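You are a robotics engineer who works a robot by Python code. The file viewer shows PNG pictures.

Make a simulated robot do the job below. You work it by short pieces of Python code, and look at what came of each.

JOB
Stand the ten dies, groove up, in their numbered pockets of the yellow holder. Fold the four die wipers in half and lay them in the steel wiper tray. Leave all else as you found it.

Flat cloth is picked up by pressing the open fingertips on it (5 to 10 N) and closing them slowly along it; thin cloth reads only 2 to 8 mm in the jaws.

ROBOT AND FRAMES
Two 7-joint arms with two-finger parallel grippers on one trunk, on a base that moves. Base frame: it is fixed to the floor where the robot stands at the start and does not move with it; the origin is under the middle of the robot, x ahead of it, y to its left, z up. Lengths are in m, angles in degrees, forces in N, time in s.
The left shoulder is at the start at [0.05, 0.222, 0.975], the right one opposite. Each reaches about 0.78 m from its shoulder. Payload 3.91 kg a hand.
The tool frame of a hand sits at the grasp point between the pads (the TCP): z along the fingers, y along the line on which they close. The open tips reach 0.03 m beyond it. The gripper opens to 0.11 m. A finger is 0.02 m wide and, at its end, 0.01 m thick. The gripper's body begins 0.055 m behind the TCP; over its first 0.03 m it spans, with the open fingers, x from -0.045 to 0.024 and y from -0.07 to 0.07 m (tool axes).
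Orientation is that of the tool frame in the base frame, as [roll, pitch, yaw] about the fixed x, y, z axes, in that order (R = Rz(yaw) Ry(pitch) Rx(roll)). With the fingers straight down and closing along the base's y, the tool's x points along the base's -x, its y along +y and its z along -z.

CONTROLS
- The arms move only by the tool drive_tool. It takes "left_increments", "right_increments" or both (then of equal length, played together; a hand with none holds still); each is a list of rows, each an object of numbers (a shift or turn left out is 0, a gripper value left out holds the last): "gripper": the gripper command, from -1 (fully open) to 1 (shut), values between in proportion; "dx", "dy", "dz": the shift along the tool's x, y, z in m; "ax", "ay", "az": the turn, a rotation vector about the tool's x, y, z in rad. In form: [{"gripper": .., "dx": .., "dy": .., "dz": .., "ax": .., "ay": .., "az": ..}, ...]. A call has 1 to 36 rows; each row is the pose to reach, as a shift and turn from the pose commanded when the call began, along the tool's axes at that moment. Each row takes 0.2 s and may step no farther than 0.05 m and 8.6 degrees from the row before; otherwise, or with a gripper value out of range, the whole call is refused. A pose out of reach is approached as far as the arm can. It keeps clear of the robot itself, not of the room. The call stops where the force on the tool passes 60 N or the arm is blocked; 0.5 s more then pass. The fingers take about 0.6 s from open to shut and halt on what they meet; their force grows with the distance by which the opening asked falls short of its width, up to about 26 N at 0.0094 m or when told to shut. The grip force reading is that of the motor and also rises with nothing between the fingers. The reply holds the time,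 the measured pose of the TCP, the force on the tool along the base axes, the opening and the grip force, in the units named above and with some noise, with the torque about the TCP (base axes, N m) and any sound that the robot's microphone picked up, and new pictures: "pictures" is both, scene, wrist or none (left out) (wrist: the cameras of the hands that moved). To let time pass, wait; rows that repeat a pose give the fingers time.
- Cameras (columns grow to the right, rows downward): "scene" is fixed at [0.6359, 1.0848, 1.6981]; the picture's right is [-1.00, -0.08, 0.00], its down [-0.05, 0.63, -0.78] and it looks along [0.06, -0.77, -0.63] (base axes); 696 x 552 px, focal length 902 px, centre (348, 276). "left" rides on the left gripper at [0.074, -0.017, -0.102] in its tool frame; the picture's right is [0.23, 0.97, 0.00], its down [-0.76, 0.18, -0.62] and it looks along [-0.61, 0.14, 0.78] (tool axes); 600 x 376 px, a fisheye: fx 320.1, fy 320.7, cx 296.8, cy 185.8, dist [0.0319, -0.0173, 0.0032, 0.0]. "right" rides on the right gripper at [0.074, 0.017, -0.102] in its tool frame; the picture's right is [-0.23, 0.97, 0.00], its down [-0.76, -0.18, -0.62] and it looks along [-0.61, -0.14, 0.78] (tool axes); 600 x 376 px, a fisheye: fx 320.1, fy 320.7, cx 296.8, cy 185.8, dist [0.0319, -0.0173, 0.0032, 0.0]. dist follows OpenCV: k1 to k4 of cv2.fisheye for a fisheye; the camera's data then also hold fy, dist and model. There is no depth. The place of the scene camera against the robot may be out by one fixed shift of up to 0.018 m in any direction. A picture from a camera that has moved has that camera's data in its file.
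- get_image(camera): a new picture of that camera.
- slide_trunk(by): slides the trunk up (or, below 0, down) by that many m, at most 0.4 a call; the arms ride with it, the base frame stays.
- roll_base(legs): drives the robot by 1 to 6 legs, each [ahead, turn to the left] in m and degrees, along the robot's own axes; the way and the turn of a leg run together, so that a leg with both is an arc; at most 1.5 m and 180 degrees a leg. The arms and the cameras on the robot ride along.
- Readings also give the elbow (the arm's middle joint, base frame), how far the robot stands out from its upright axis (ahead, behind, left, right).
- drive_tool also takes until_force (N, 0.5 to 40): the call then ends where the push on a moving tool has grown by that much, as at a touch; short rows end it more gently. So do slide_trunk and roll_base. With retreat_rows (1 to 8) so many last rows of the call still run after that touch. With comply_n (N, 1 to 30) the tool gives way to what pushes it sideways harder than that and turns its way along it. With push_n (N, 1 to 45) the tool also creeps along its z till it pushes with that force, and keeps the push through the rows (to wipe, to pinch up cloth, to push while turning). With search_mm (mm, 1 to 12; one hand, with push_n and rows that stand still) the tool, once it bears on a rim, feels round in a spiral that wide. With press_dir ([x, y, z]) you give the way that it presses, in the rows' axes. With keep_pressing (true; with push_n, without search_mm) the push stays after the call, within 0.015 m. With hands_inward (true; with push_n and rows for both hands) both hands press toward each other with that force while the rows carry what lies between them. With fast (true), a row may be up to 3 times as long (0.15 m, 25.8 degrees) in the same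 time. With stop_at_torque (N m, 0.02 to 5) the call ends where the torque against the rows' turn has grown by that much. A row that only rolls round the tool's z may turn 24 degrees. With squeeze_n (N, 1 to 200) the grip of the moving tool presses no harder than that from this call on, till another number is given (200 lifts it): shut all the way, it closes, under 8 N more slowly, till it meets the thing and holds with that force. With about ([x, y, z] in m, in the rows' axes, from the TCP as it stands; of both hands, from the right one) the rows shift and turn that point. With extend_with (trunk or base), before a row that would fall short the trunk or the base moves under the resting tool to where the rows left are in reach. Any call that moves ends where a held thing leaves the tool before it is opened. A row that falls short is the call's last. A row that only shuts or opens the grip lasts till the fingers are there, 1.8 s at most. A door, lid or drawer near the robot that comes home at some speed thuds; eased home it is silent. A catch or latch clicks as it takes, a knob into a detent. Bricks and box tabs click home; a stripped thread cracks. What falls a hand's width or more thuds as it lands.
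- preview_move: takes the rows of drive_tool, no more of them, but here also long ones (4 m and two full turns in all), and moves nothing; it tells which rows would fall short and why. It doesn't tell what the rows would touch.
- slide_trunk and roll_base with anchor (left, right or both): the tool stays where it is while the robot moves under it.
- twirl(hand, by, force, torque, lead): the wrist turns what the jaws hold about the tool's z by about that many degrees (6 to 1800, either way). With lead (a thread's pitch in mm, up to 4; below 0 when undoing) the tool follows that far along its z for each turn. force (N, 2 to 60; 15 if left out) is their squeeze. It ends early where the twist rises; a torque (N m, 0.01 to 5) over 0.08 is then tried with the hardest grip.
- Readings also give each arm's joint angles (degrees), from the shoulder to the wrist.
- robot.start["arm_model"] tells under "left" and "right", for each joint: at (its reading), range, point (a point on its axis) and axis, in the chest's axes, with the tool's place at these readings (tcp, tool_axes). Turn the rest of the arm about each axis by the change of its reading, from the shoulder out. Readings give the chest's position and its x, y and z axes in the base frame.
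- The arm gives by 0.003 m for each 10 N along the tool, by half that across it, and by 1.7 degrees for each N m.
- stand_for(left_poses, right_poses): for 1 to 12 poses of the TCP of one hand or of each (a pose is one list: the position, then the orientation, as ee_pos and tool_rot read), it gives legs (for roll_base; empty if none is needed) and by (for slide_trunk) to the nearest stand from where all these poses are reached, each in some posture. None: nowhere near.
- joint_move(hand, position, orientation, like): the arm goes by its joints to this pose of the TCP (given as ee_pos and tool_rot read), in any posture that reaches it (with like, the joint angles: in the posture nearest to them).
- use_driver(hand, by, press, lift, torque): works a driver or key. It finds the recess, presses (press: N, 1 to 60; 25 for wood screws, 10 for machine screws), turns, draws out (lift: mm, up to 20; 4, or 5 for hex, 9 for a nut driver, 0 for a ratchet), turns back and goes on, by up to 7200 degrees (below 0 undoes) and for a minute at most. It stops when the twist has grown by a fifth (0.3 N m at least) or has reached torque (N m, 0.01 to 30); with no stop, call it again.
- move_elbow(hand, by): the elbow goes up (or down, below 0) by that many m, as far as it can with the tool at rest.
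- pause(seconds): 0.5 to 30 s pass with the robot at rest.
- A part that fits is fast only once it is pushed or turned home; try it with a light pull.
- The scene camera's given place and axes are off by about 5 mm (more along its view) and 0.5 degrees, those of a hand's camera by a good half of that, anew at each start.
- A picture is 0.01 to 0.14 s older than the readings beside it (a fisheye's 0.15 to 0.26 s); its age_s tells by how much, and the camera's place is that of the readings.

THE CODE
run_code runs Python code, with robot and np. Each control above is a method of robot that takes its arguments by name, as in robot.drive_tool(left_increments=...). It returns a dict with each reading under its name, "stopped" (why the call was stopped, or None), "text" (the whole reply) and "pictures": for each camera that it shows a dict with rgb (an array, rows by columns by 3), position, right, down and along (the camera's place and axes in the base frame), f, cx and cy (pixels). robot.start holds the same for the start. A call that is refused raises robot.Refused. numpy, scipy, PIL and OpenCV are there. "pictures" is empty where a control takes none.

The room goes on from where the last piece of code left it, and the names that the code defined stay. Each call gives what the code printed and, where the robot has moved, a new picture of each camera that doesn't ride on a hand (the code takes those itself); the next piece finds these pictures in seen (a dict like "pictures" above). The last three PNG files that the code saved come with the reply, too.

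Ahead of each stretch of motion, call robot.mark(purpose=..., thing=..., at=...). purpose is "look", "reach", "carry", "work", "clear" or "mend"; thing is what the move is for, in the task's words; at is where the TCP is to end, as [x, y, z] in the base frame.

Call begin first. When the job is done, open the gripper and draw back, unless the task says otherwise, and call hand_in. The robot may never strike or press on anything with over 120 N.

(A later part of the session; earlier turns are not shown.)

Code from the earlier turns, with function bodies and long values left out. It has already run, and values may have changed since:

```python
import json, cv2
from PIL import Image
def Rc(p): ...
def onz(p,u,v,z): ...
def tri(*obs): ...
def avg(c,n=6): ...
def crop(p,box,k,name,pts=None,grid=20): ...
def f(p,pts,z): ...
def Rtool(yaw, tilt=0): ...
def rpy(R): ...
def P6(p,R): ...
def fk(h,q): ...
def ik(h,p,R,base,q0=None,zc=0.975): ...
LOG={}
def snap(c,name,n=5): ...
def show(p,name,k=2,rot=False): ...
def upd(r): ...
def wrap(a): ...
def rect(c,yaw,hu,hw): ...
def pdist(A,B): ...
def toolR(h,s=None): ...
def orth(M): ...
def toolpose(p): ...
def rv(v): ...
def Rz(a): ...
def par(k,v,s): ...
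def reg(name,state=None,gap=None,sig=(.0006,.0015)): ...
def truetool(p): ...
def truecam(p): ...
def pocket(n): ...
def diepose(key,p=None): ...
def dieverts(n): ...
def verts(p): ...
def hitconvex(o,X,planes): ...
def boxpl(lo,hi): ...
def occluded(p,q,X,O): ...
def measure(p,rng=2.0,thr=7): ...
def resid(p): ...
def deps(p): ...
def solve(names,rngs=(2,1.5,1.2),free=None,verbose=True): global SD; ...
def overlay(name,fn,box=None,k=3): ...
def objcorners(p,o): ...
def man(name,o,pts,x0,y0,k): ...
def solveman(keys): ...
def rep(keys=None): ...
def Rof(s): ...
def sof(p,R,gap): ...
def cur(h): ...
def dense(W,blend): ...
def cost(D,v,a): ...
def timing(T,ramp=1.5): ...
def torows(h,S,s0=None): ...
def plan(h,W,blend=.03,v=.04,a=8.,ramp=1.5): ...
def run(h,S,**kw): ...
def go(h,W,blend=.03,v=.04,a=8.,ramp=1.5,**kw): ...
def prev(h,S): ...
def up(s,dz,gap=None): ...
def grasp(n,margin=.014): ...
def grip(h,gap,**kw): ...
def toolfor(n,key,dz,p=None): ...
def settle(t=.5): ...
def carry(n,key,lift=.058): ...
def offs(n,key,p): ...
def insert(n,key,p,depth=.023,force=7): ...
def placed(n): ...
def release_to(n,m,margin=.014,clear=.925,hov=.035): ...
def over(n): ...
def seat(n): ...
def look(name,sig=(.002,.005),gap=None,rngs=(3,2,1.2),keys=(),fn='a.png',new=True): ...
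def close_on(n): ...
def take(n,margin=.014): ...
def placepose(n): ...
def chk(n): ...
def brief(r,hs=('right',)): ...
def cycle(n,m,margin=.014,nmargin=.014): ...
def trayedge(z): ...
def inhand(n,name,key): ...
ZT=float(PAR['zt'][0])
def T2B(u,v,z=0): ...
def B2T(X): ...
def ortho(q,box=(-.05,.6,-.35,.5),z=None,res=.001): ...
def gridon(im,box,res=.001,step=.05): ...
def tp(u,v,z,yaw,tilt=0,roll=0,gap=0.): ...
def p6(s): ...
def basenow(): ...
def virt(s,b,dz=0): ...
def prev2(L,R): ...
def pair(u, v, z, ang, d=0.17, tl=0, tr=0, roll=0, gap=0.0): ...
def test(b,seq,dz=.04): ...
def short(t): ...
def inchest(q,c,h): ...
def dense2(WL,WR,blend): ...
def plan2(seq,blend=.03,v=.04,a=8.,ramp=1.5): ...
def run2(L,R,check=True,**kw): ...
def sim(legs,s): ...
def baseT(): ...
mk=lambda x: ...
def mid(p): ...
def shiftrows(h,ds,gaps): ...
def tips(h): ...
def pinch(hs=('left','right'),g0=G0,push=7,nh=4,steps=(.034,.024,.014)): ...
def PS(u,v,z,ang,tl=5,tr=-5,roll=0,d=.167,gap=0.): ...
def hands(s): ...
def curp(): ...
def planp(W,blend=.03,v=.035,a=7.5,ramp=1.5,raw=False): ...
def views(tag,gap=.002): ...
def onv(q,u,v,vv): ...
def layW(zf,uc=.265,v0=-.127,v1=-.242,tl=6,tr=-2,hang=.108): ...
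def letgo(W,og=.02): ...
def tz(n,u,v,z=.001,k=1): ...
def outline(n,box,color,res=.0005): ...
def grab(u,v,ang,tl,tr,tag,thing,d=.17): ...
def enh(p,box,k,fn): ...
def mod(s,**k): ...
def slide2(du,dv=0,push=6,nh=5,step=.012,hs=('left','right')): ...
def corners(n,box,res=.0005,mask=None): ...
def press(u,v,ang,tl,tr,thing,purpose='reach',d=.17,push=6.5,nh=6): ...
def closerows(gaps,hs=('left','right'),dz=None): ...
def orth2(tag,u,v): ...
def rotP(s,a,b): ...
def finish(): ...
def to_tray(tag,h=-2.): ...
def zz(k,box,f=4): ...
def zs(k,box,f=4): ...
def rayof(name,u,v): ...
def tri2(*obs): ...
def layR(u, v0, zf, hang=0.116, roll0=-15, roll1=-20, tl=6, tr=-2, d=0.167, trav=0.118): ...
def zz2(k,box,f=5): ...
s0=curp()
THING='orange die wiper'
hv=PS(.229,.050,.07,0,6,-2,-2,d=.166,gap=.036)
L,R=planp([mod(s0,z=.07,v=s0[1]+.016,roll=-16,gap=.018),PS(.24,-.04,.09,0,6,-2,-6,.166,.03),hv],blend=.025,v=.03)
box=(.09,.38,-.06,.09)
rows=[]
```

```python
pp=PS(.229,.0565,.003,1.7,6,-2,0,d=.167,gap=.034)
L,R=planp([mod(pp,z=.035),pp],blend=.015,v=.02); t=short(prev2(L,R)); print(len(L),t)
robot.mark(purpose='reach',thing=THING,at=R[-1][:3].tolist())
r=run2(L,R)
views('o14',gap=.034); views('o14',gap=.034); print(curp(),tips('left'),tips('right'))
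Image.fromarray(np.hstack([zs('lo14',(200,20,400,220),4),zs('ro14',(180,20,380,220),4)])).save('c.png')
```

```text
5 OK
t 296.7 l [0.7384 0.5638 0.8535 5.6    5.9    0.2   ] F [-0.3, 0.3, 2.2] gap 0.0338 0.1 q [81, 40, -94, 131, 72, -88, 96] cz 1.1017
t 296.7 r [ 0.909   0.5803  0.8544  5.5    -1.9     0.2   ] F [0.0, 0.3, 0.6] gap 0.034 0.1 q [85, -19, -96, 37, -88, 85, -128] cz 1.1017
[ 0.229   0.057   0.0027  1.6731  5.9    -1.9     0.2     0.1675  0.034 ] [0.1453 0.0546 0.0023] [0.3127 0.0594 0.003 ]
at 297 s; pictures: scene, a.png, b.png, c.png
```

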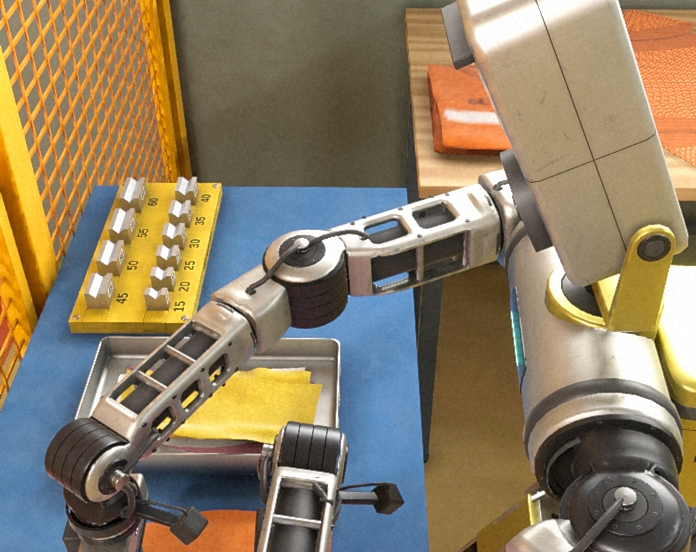

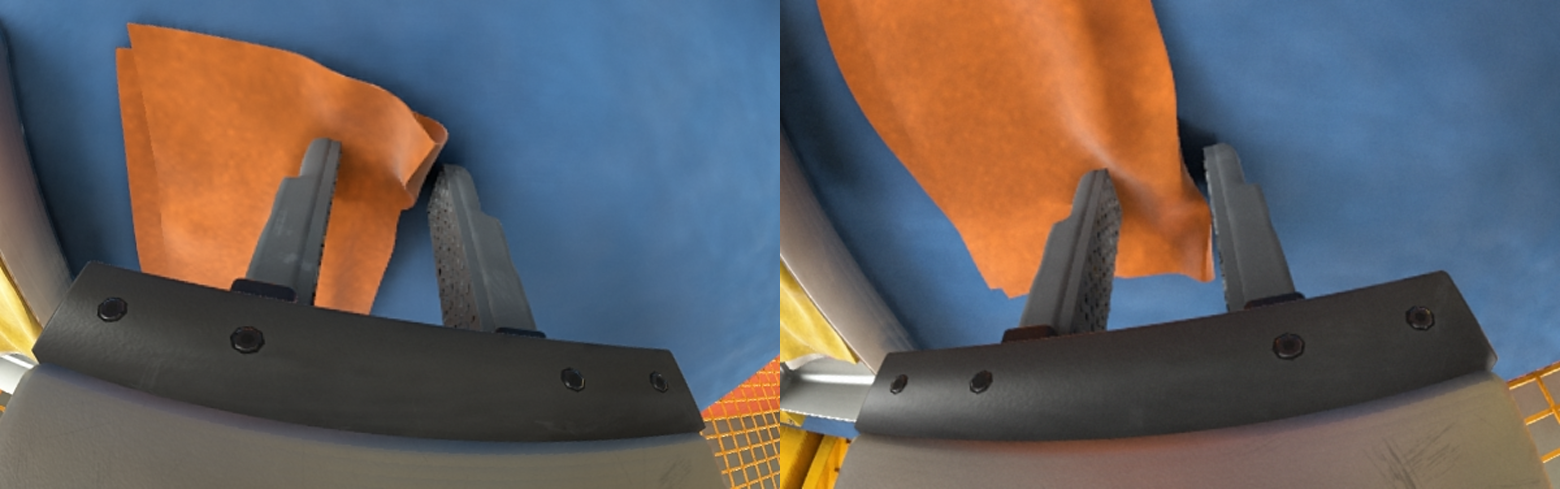

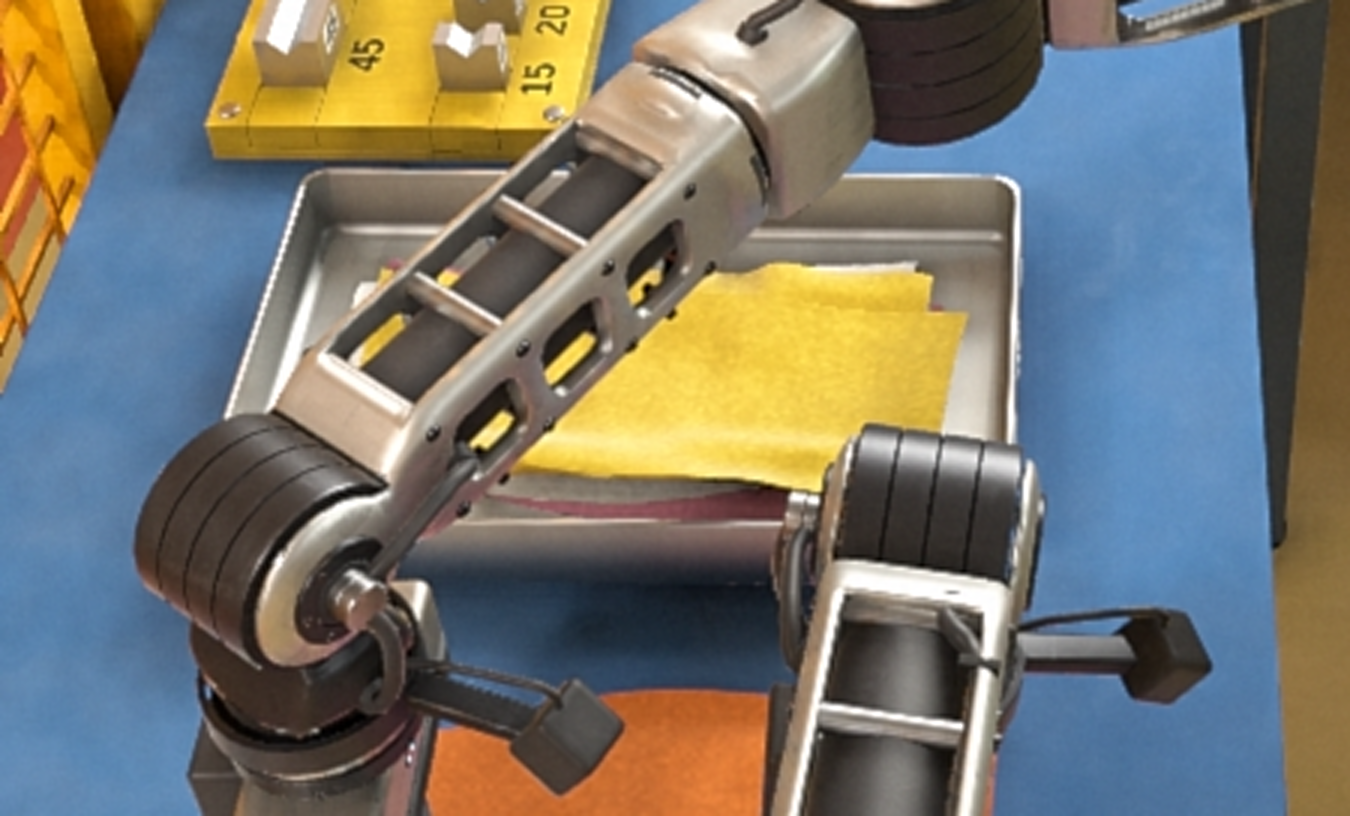

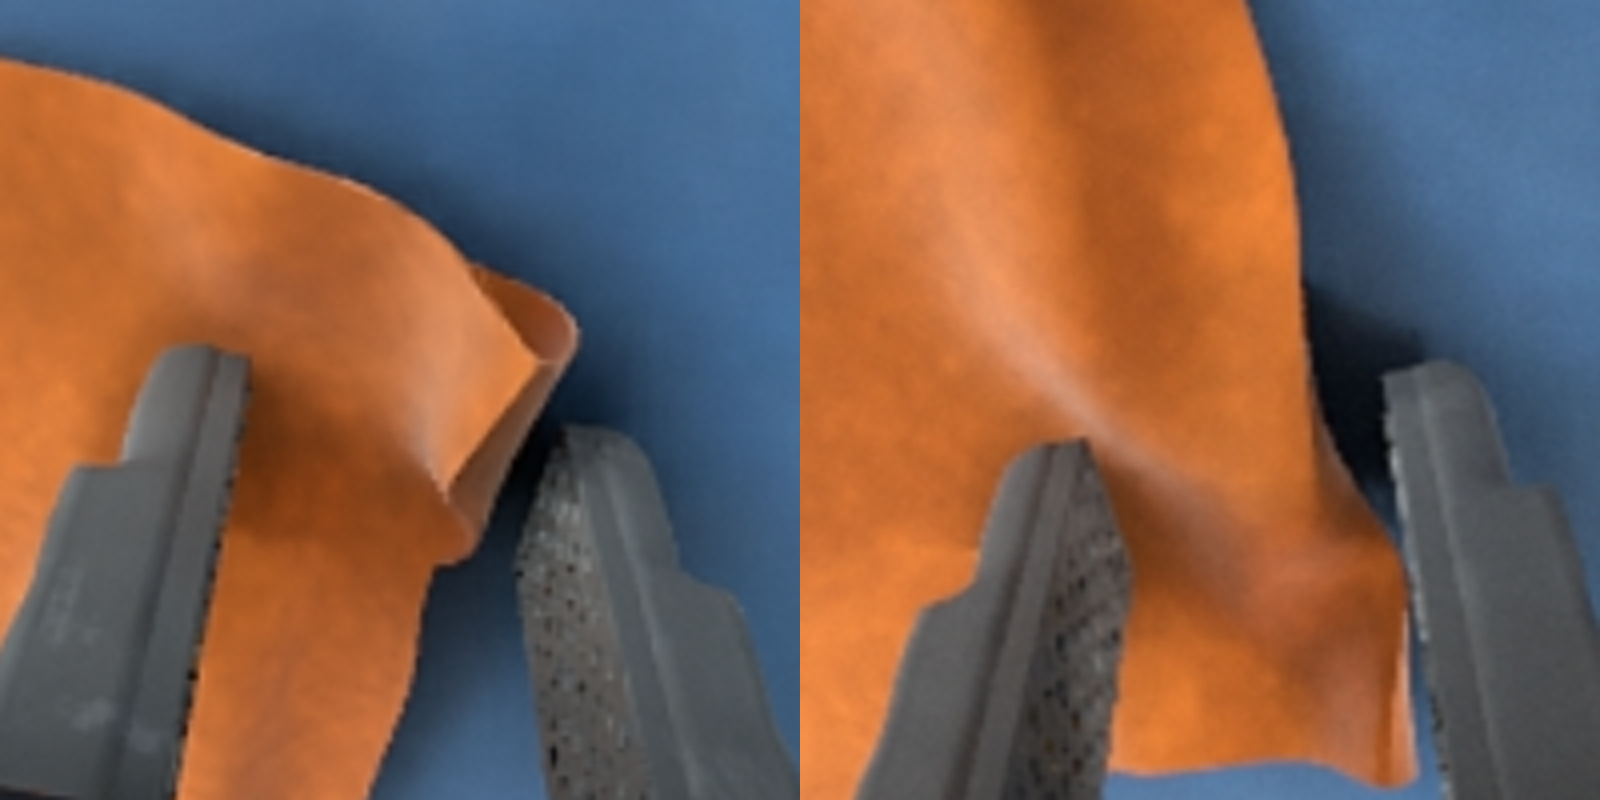

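```python
robot.mark(purpose='reach',thing=THING,at=cur('right')[:3].tolist())
gs=[.026,.019,.012,0.,0.]
r=run2(*[np.array([up(cur(h),.0003,g) for g in gs]) for h in('left','right')],check=False)
views('o15'); views('o15'); print(curp(),tips('left'),tips('right'))
Image.fromarray(np.hstack([zs('lo15',(200,20,400,220),4),zs('ro15',(180,20,380,220),4)])).save('c.png')
```

```text
t 298.9 l [0.7386 0.5639 0.8547 5.5    6.     0.2   ] F [0.4, 0.4, 2.1] gap 0.002 25.3 q [81, 40, -94, 131, 72, -88, 96] cz 1.1017
t 298.9 r [ 0.9087  0.5804  0.8544  5.5    -1.9     0.1   ] F [-0.2, 0.3, 0.6] gap 0.007 18.6 q [85, -19, -96, 37, -88, 85, -128] cz 1.1017
[ 0.229   0.0571  0.0033  1.6741  6.     -1.9     0.15    0.1669  0.    ] [0.1456 0.0546 0.0035] [0.3124 0.0595 0.003 ]
at 299 s; pictures: scene, a.png, b.png, c.png
```

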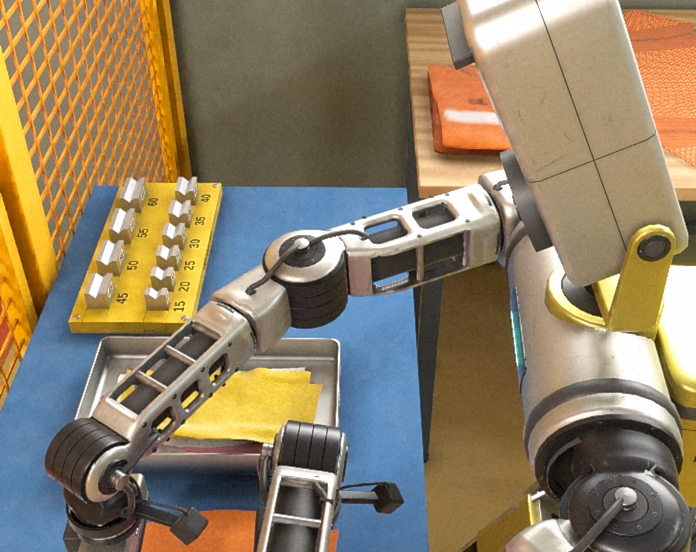

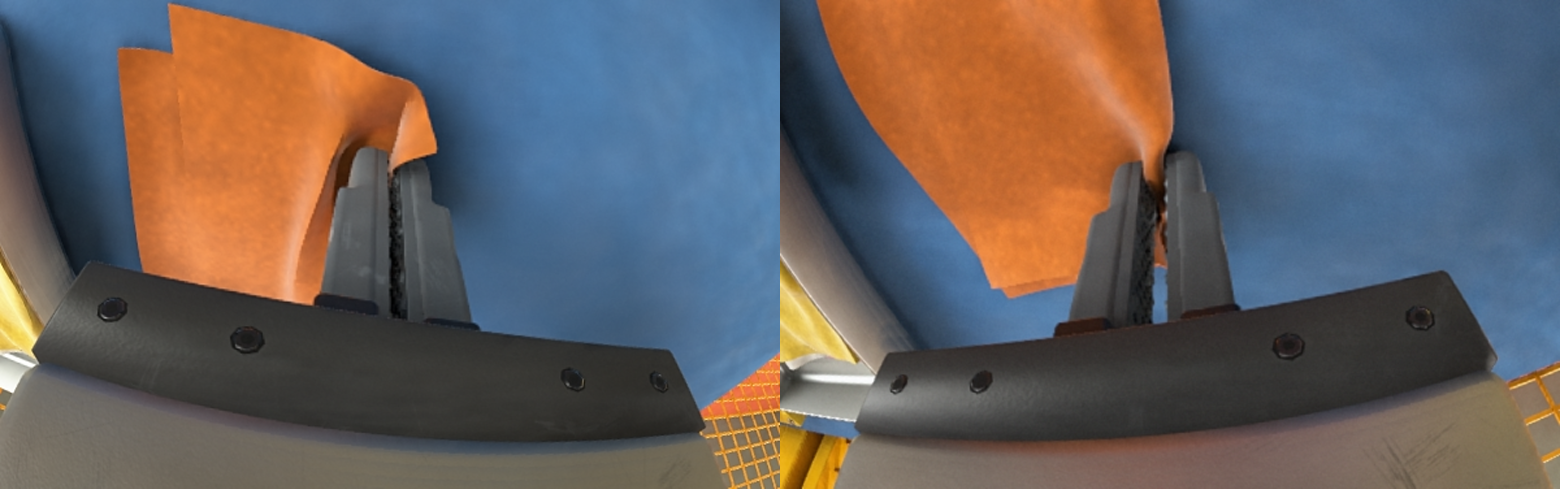

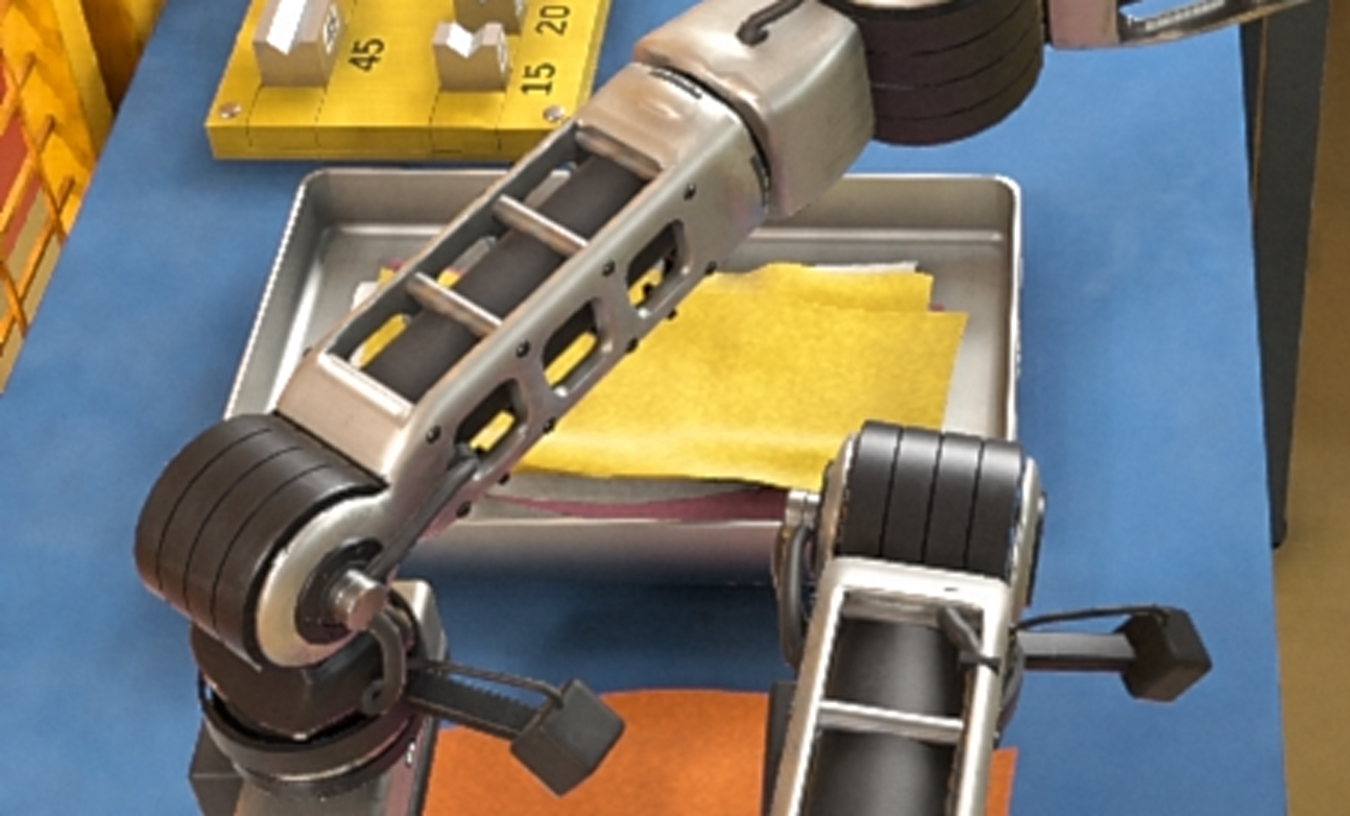

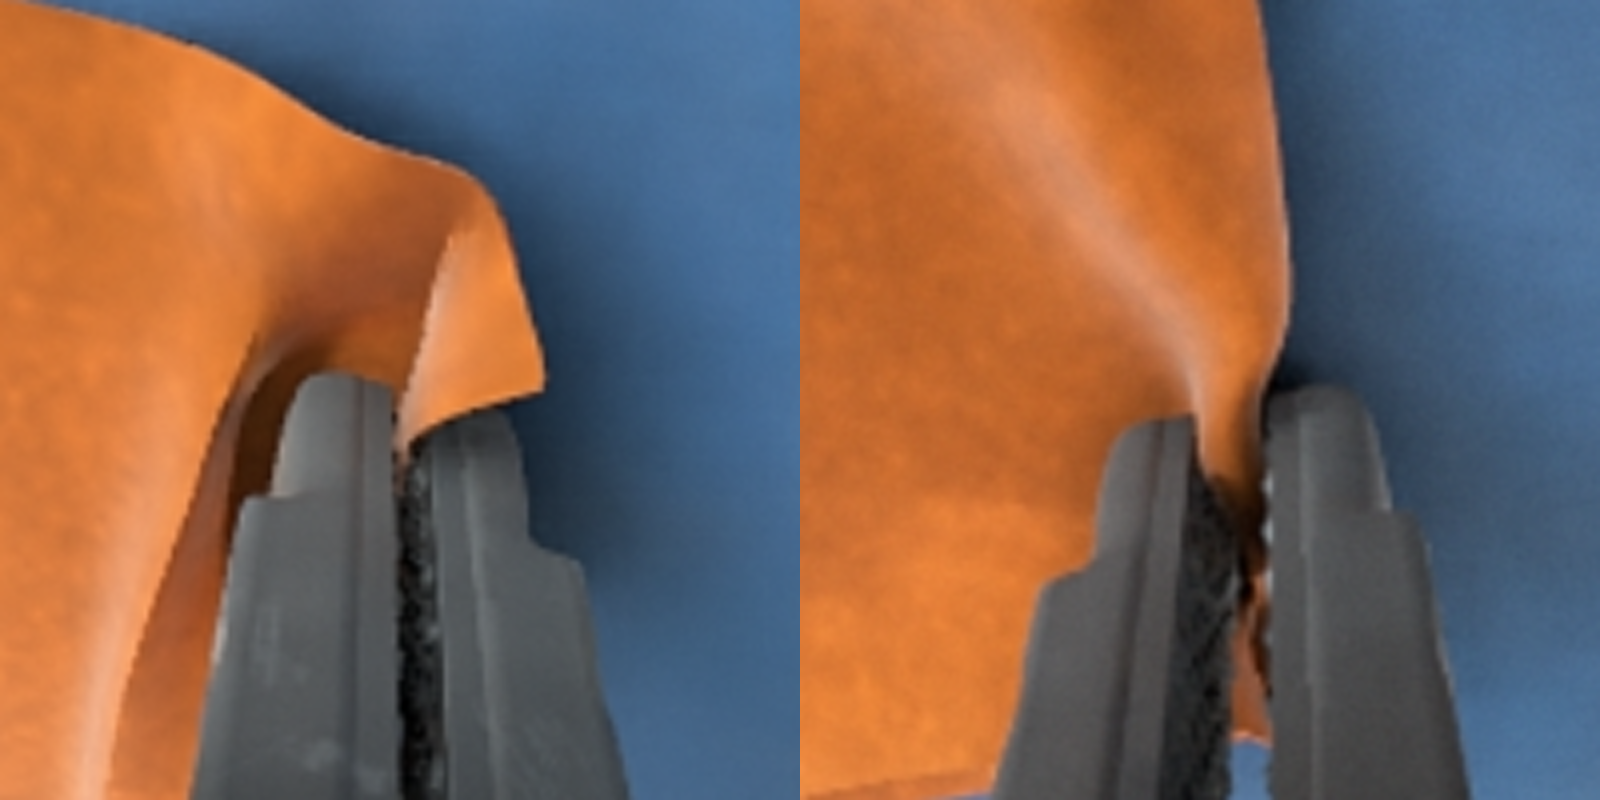

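```python
s0=curp(); d=s0[7]
W=[mod(s0,v=.035,z=.035),mod(s0,v=-.01,z=.11,roll=-3,ang=0),mod(s0,u=.24,v=-.04,z=.18,roll=-6,ang=0),mod(s0,u=.258,v=-.16,z=.18,roll=-10,ang=0),mod(s0,u=.264,v=-.268,z=.162,roll=-14,ang=0)]
L,R=planp(W,blend=.03,v=.027); print(len(L),short(prev2(L,R)))
robot.mark(purpose='carry',thing=THING,at=R[-1][:3].tolist())
r=run2(L,R)
views('o16'); views('o16'); print(curp())
Image.fromarray(zs('so16',(60,260,350,470),5)).save('b.png')
Image.fromarray(np.hstack([zs('lo16',(260,0,520,150),4)])).save('c.png')
```

```text
18 OK
t 303.0 l [  0.7963   0.2509   1.0115   3.8      5.7    -13.8   ] F [-1.4, 1.2, 0.3] gap 0.002 26.3 q [98, -15, -80, 73, 89, -86, 91] cz 1.1009
t 303.0 r [  0.9662   0.2625   1.0118   3.9     -1.7    -14.1   ] F [1.5, -0.1, -1.2] gap 0.0028 25.6 q [106, 24, -100, 68, -85, 103, -142] cz 1.1009
[  0.2653  -0.2686   0.1612   0.007    5.7     -1.7    -13.95     0.1667   0.    ]
at 304 s; pictures: scene, a.png, b.png, c.png
```

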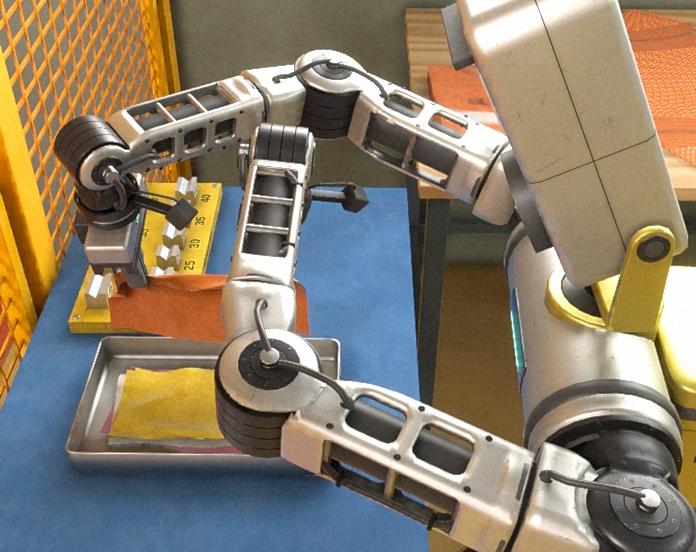

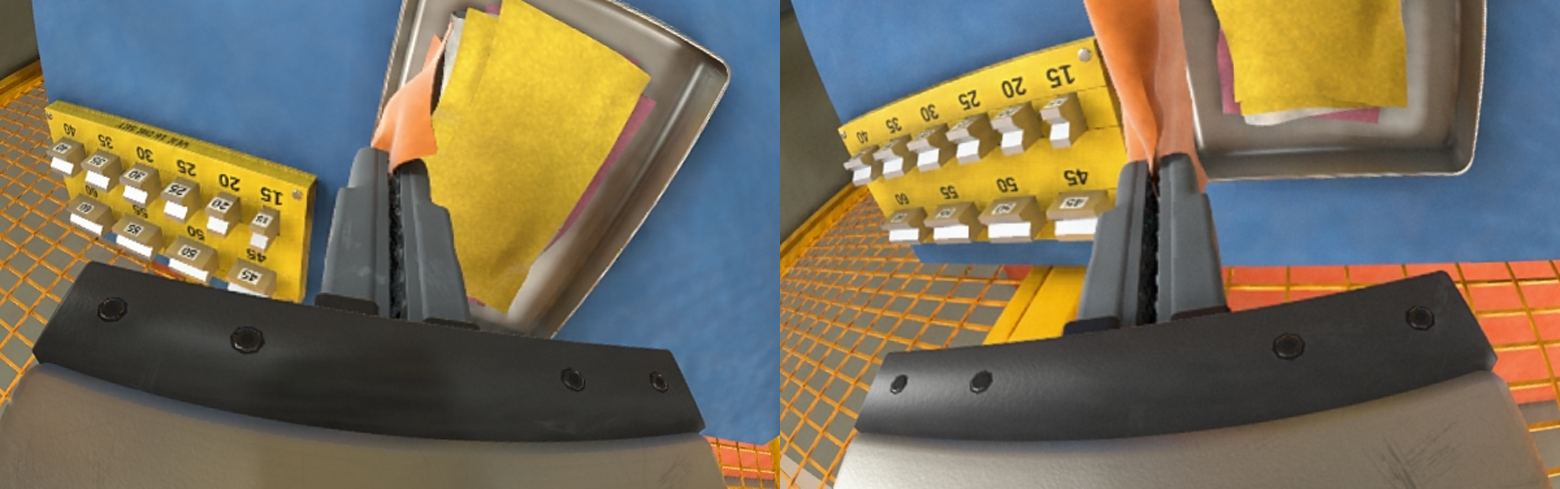

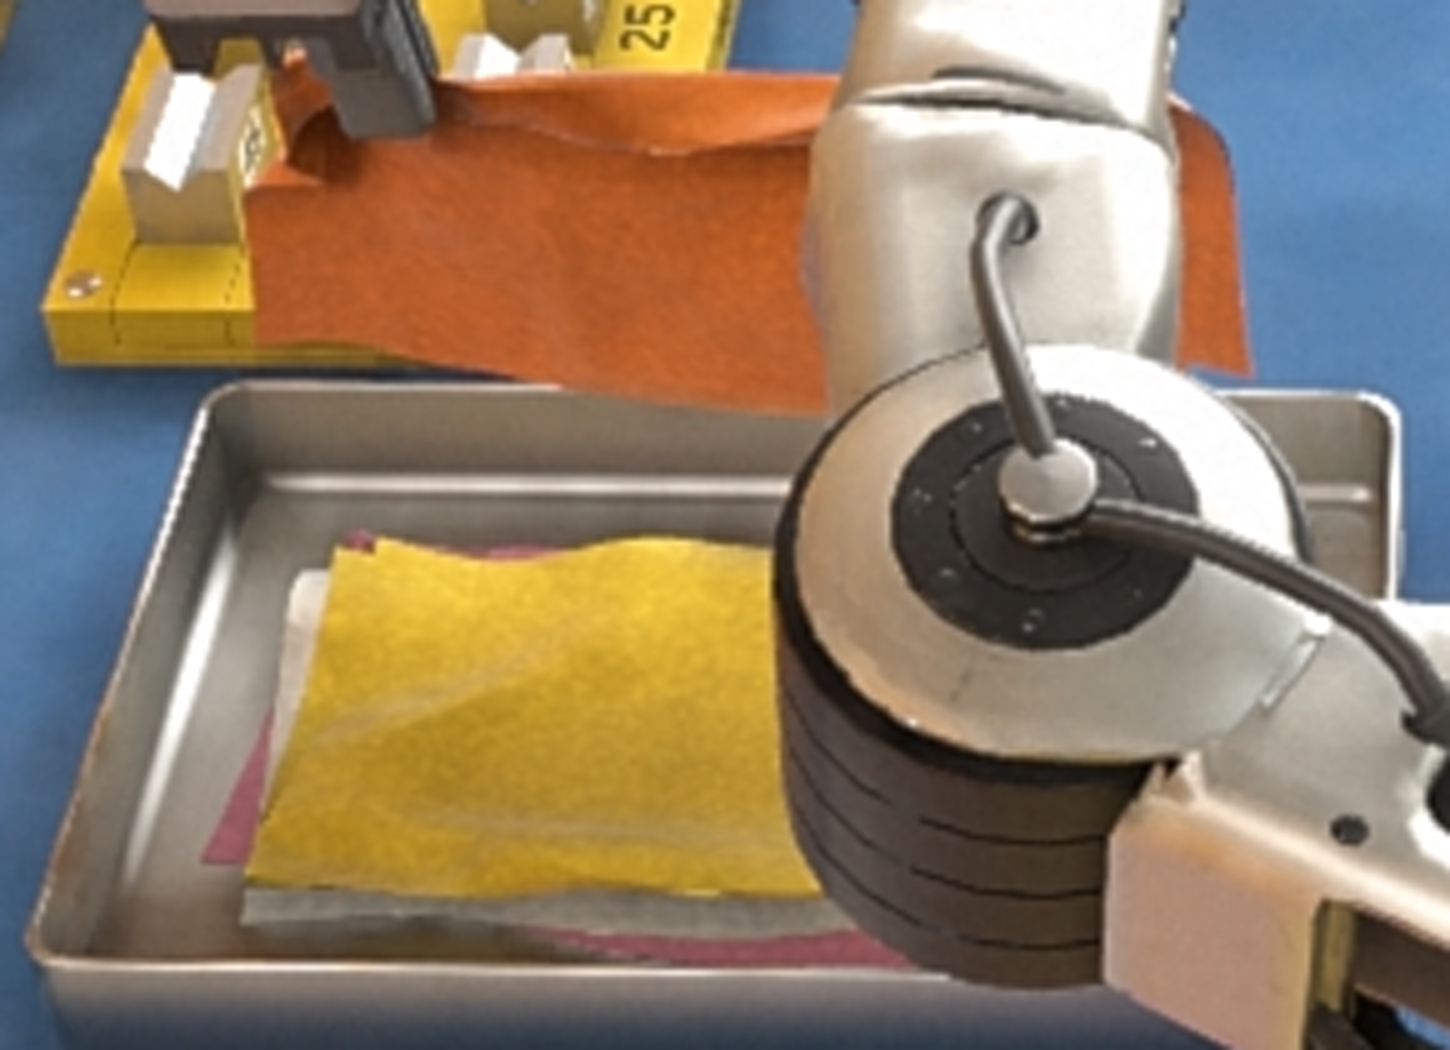

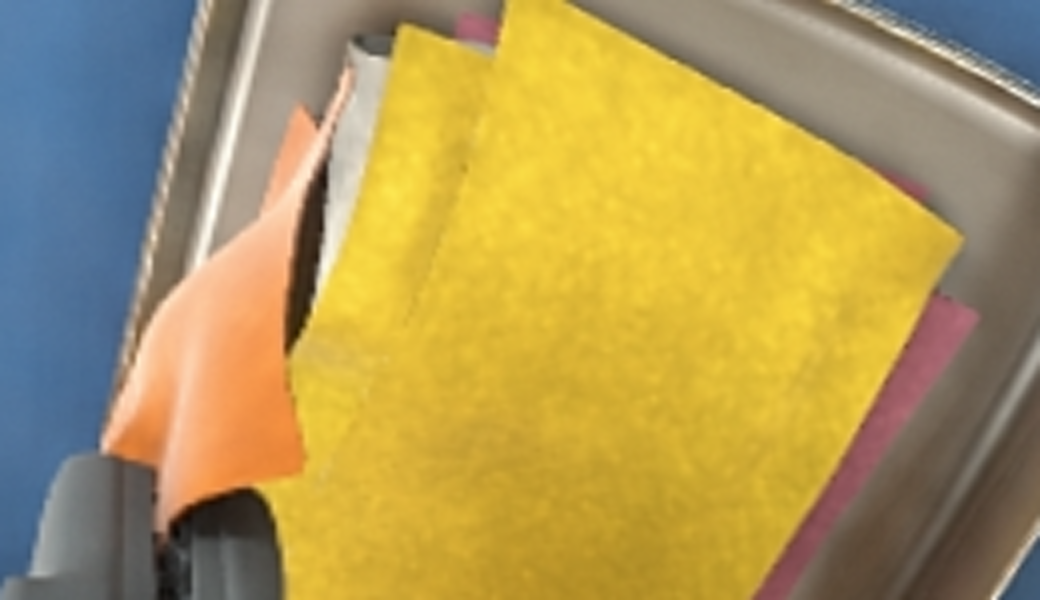

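```python
d=curp()[7]
W=layR(.264,-.266,.013,hang=.104,roll0=-14,roll1=-20,d=d,trav=.110)
L,R=planp(W,blend=.03,v=.018); t=short(prev2(L,R)); print(len(L),t[:200])
robot.mark(purpose='carry',thing=THING,at=R[-1][:3].tolist())
r=run2(L,R)
views('o17'); views('o17'); print(curp())
box=(.10,.42,-.30,-.09)
Image.fromarray(np.hstack([gridon(ortho(truecam(LOG[c+'o17']),box,z=ZT+.014,res=.0004)[0],box,res=.0004) for c in'lrs'])).save('c.png')
```

```text
13 OK
t 306.9 l [  0.7868   0.366    0.8671   4.2      6.2    -20.1   ] F [0.0, 1.2, 0.4] gap 0.002 26.0 q [81, 12, -92, 106, 72, -69, 98] cz 1.101
t 306.9 r [  0.9564   0.3782   0.8685   3.9     -2.1    -19.8   ] F [2.2, 0.3, 1.1] gap 0.0028 26.5 q [91, 4, -105, 58, -92, 95, -130] cz 1.101
[  0.2634  -0.1557   0.0183   0.3135   6.2     -2.1    -19.95     0.166    0.    ]
at 307 s; pictures: scene, a.png, b.png, c.png
```

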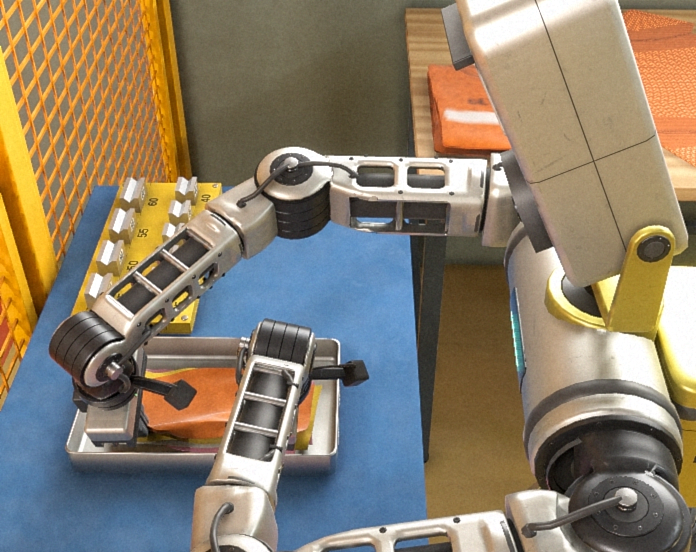

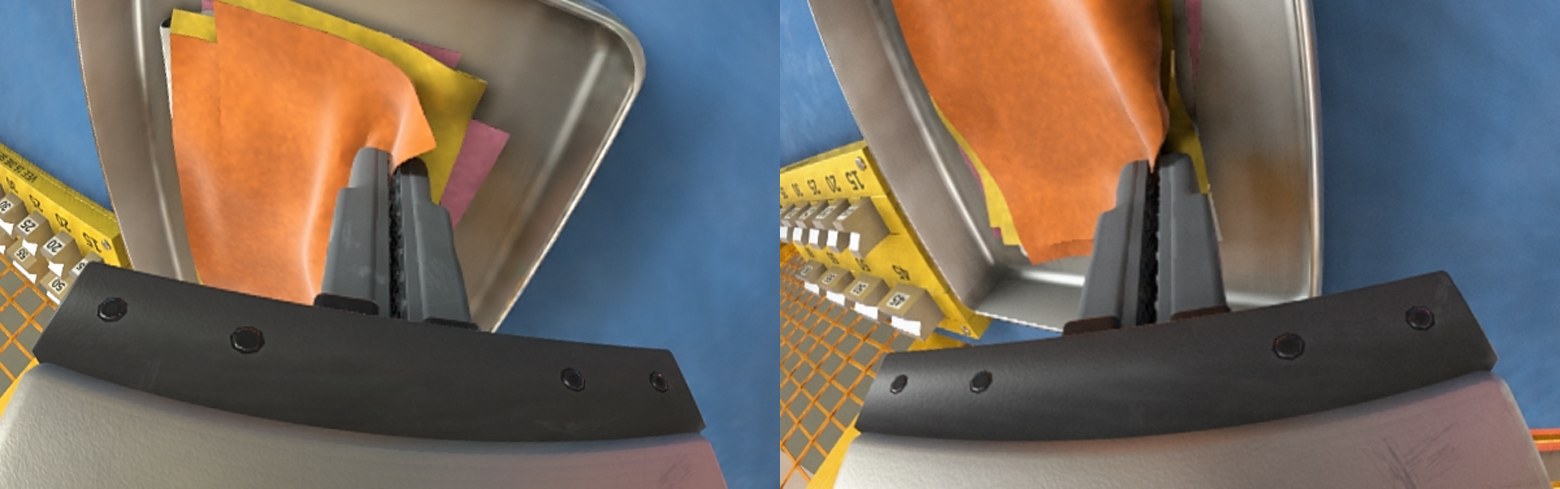

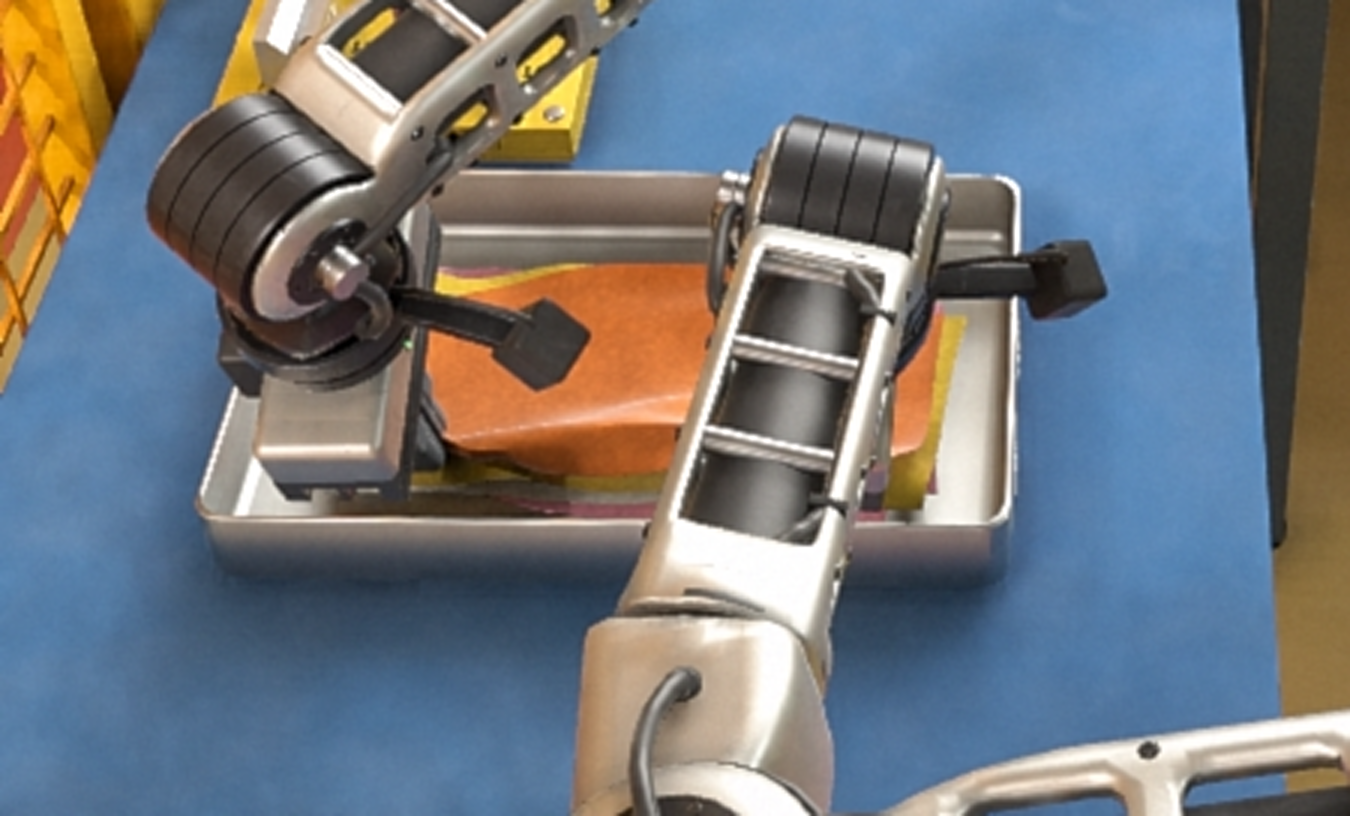

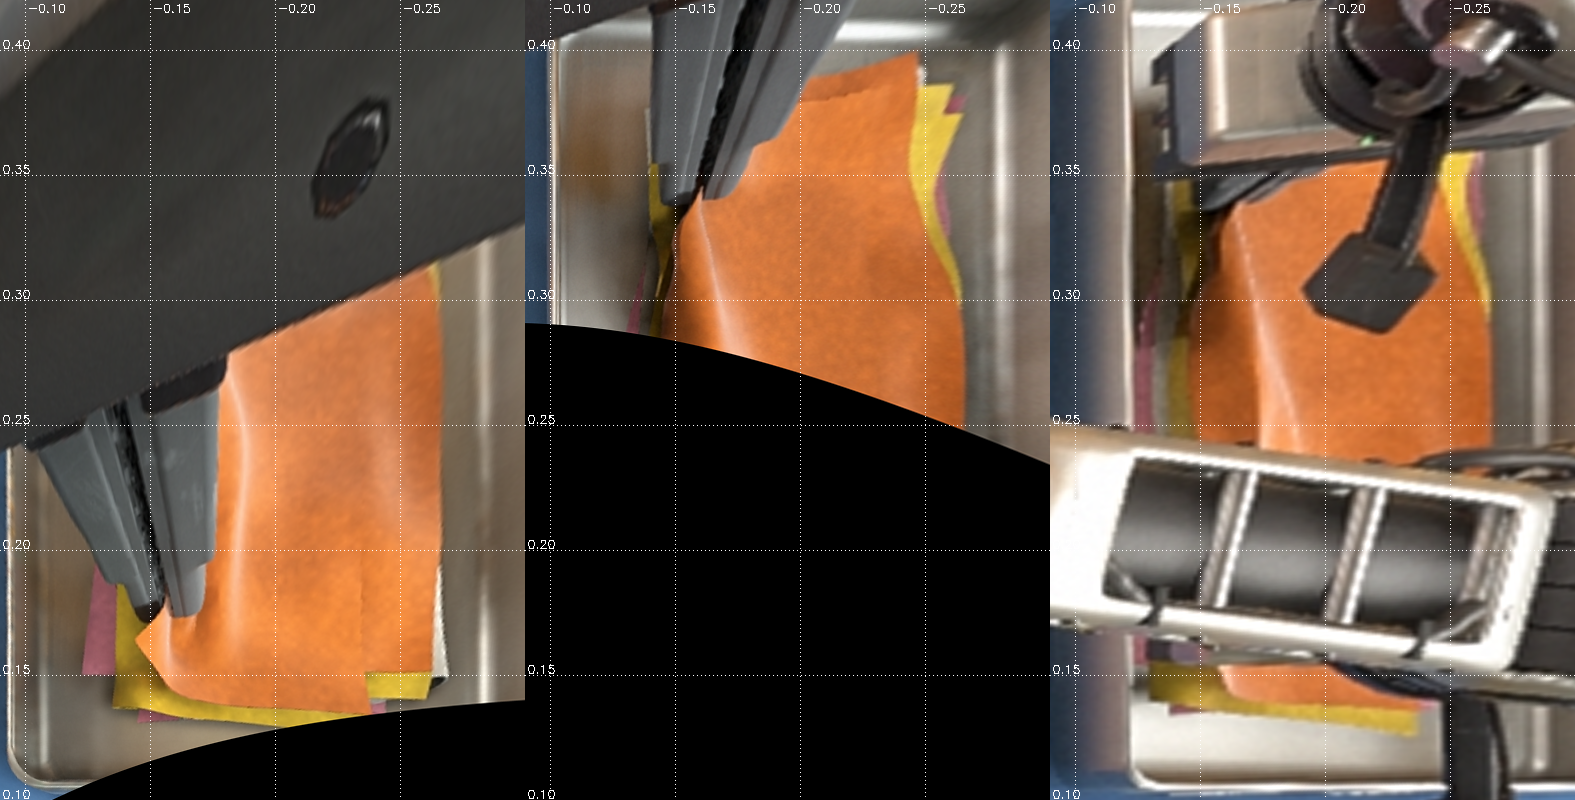

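```python
s0=curp()
fin=PS(.262,-.125,.13,0,6,-2,-12,.17,.04)
robot.mark(purpose='clear',thing=THING,at=hands(fin)[1][:3].tolist())
r=run2(*[np.array([up(cur(h),.002,.018)]*2) for h in('left','right')],check=False)
s0=curp()
L,R=planp([mod(s0,z=.07,v=s0[1]+.018,roll=-18,gap=.02),fin],blend=.025,v=.028); print(len(L))
r=run2(L,R)
views('o18',gap=.04); views('o18',gap=.04); print(curp())
box=(.10,.42,-.30,-.09)
Image.fromarray(np.hstack([gridon(ortho(truecam(LOG[c+'o18']),box,z=ZT+.014,res=.0004)[0],box,res=.0004) for c in'lrs'])).save('c.png')
```

```text
t 307.4 l [  0.7866   0.366    0.8691   4.1      6.2    -20.1   ] F [1.1, -0.8, 0.7] gap 0.018 0.1 q [82, 12, -92, 106, 72, -69, 98] cz 1.101
t 307.4 r [  0.9565   0.3785   0.8706   3.9     -2.1    -19.8   ] F [1.6, 1.6, 0.7] gap 0.0178 0.0 q [92, 4, -105, 58, -92, 95, -130] cz 1.101
6
t 309.2 l [  0.7819   0.3927   0.981    3.8      5.9    -12.1   ] F [0.4, 0.5, 2.0] gap 0.04 0.0 q [96, 12, -83, 106, 91, -85, 97] cz 1.0987
t 309.2 r [  0.955    0.4045   0.9812   3.8     -2.1    -12.1   ] F [-1.8, -0.3, 0.2] gap 0.0402 0.0 q [101, 4, -96, 56, -84, 102, -132] cz 1.0987
[  0.262   -0.1253   0.1305   0.0521   5.9     -2.1    -12.1      0.1695   0.04  ]
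at 309 s; pictures: scene, a.png, b.png, c.png
```

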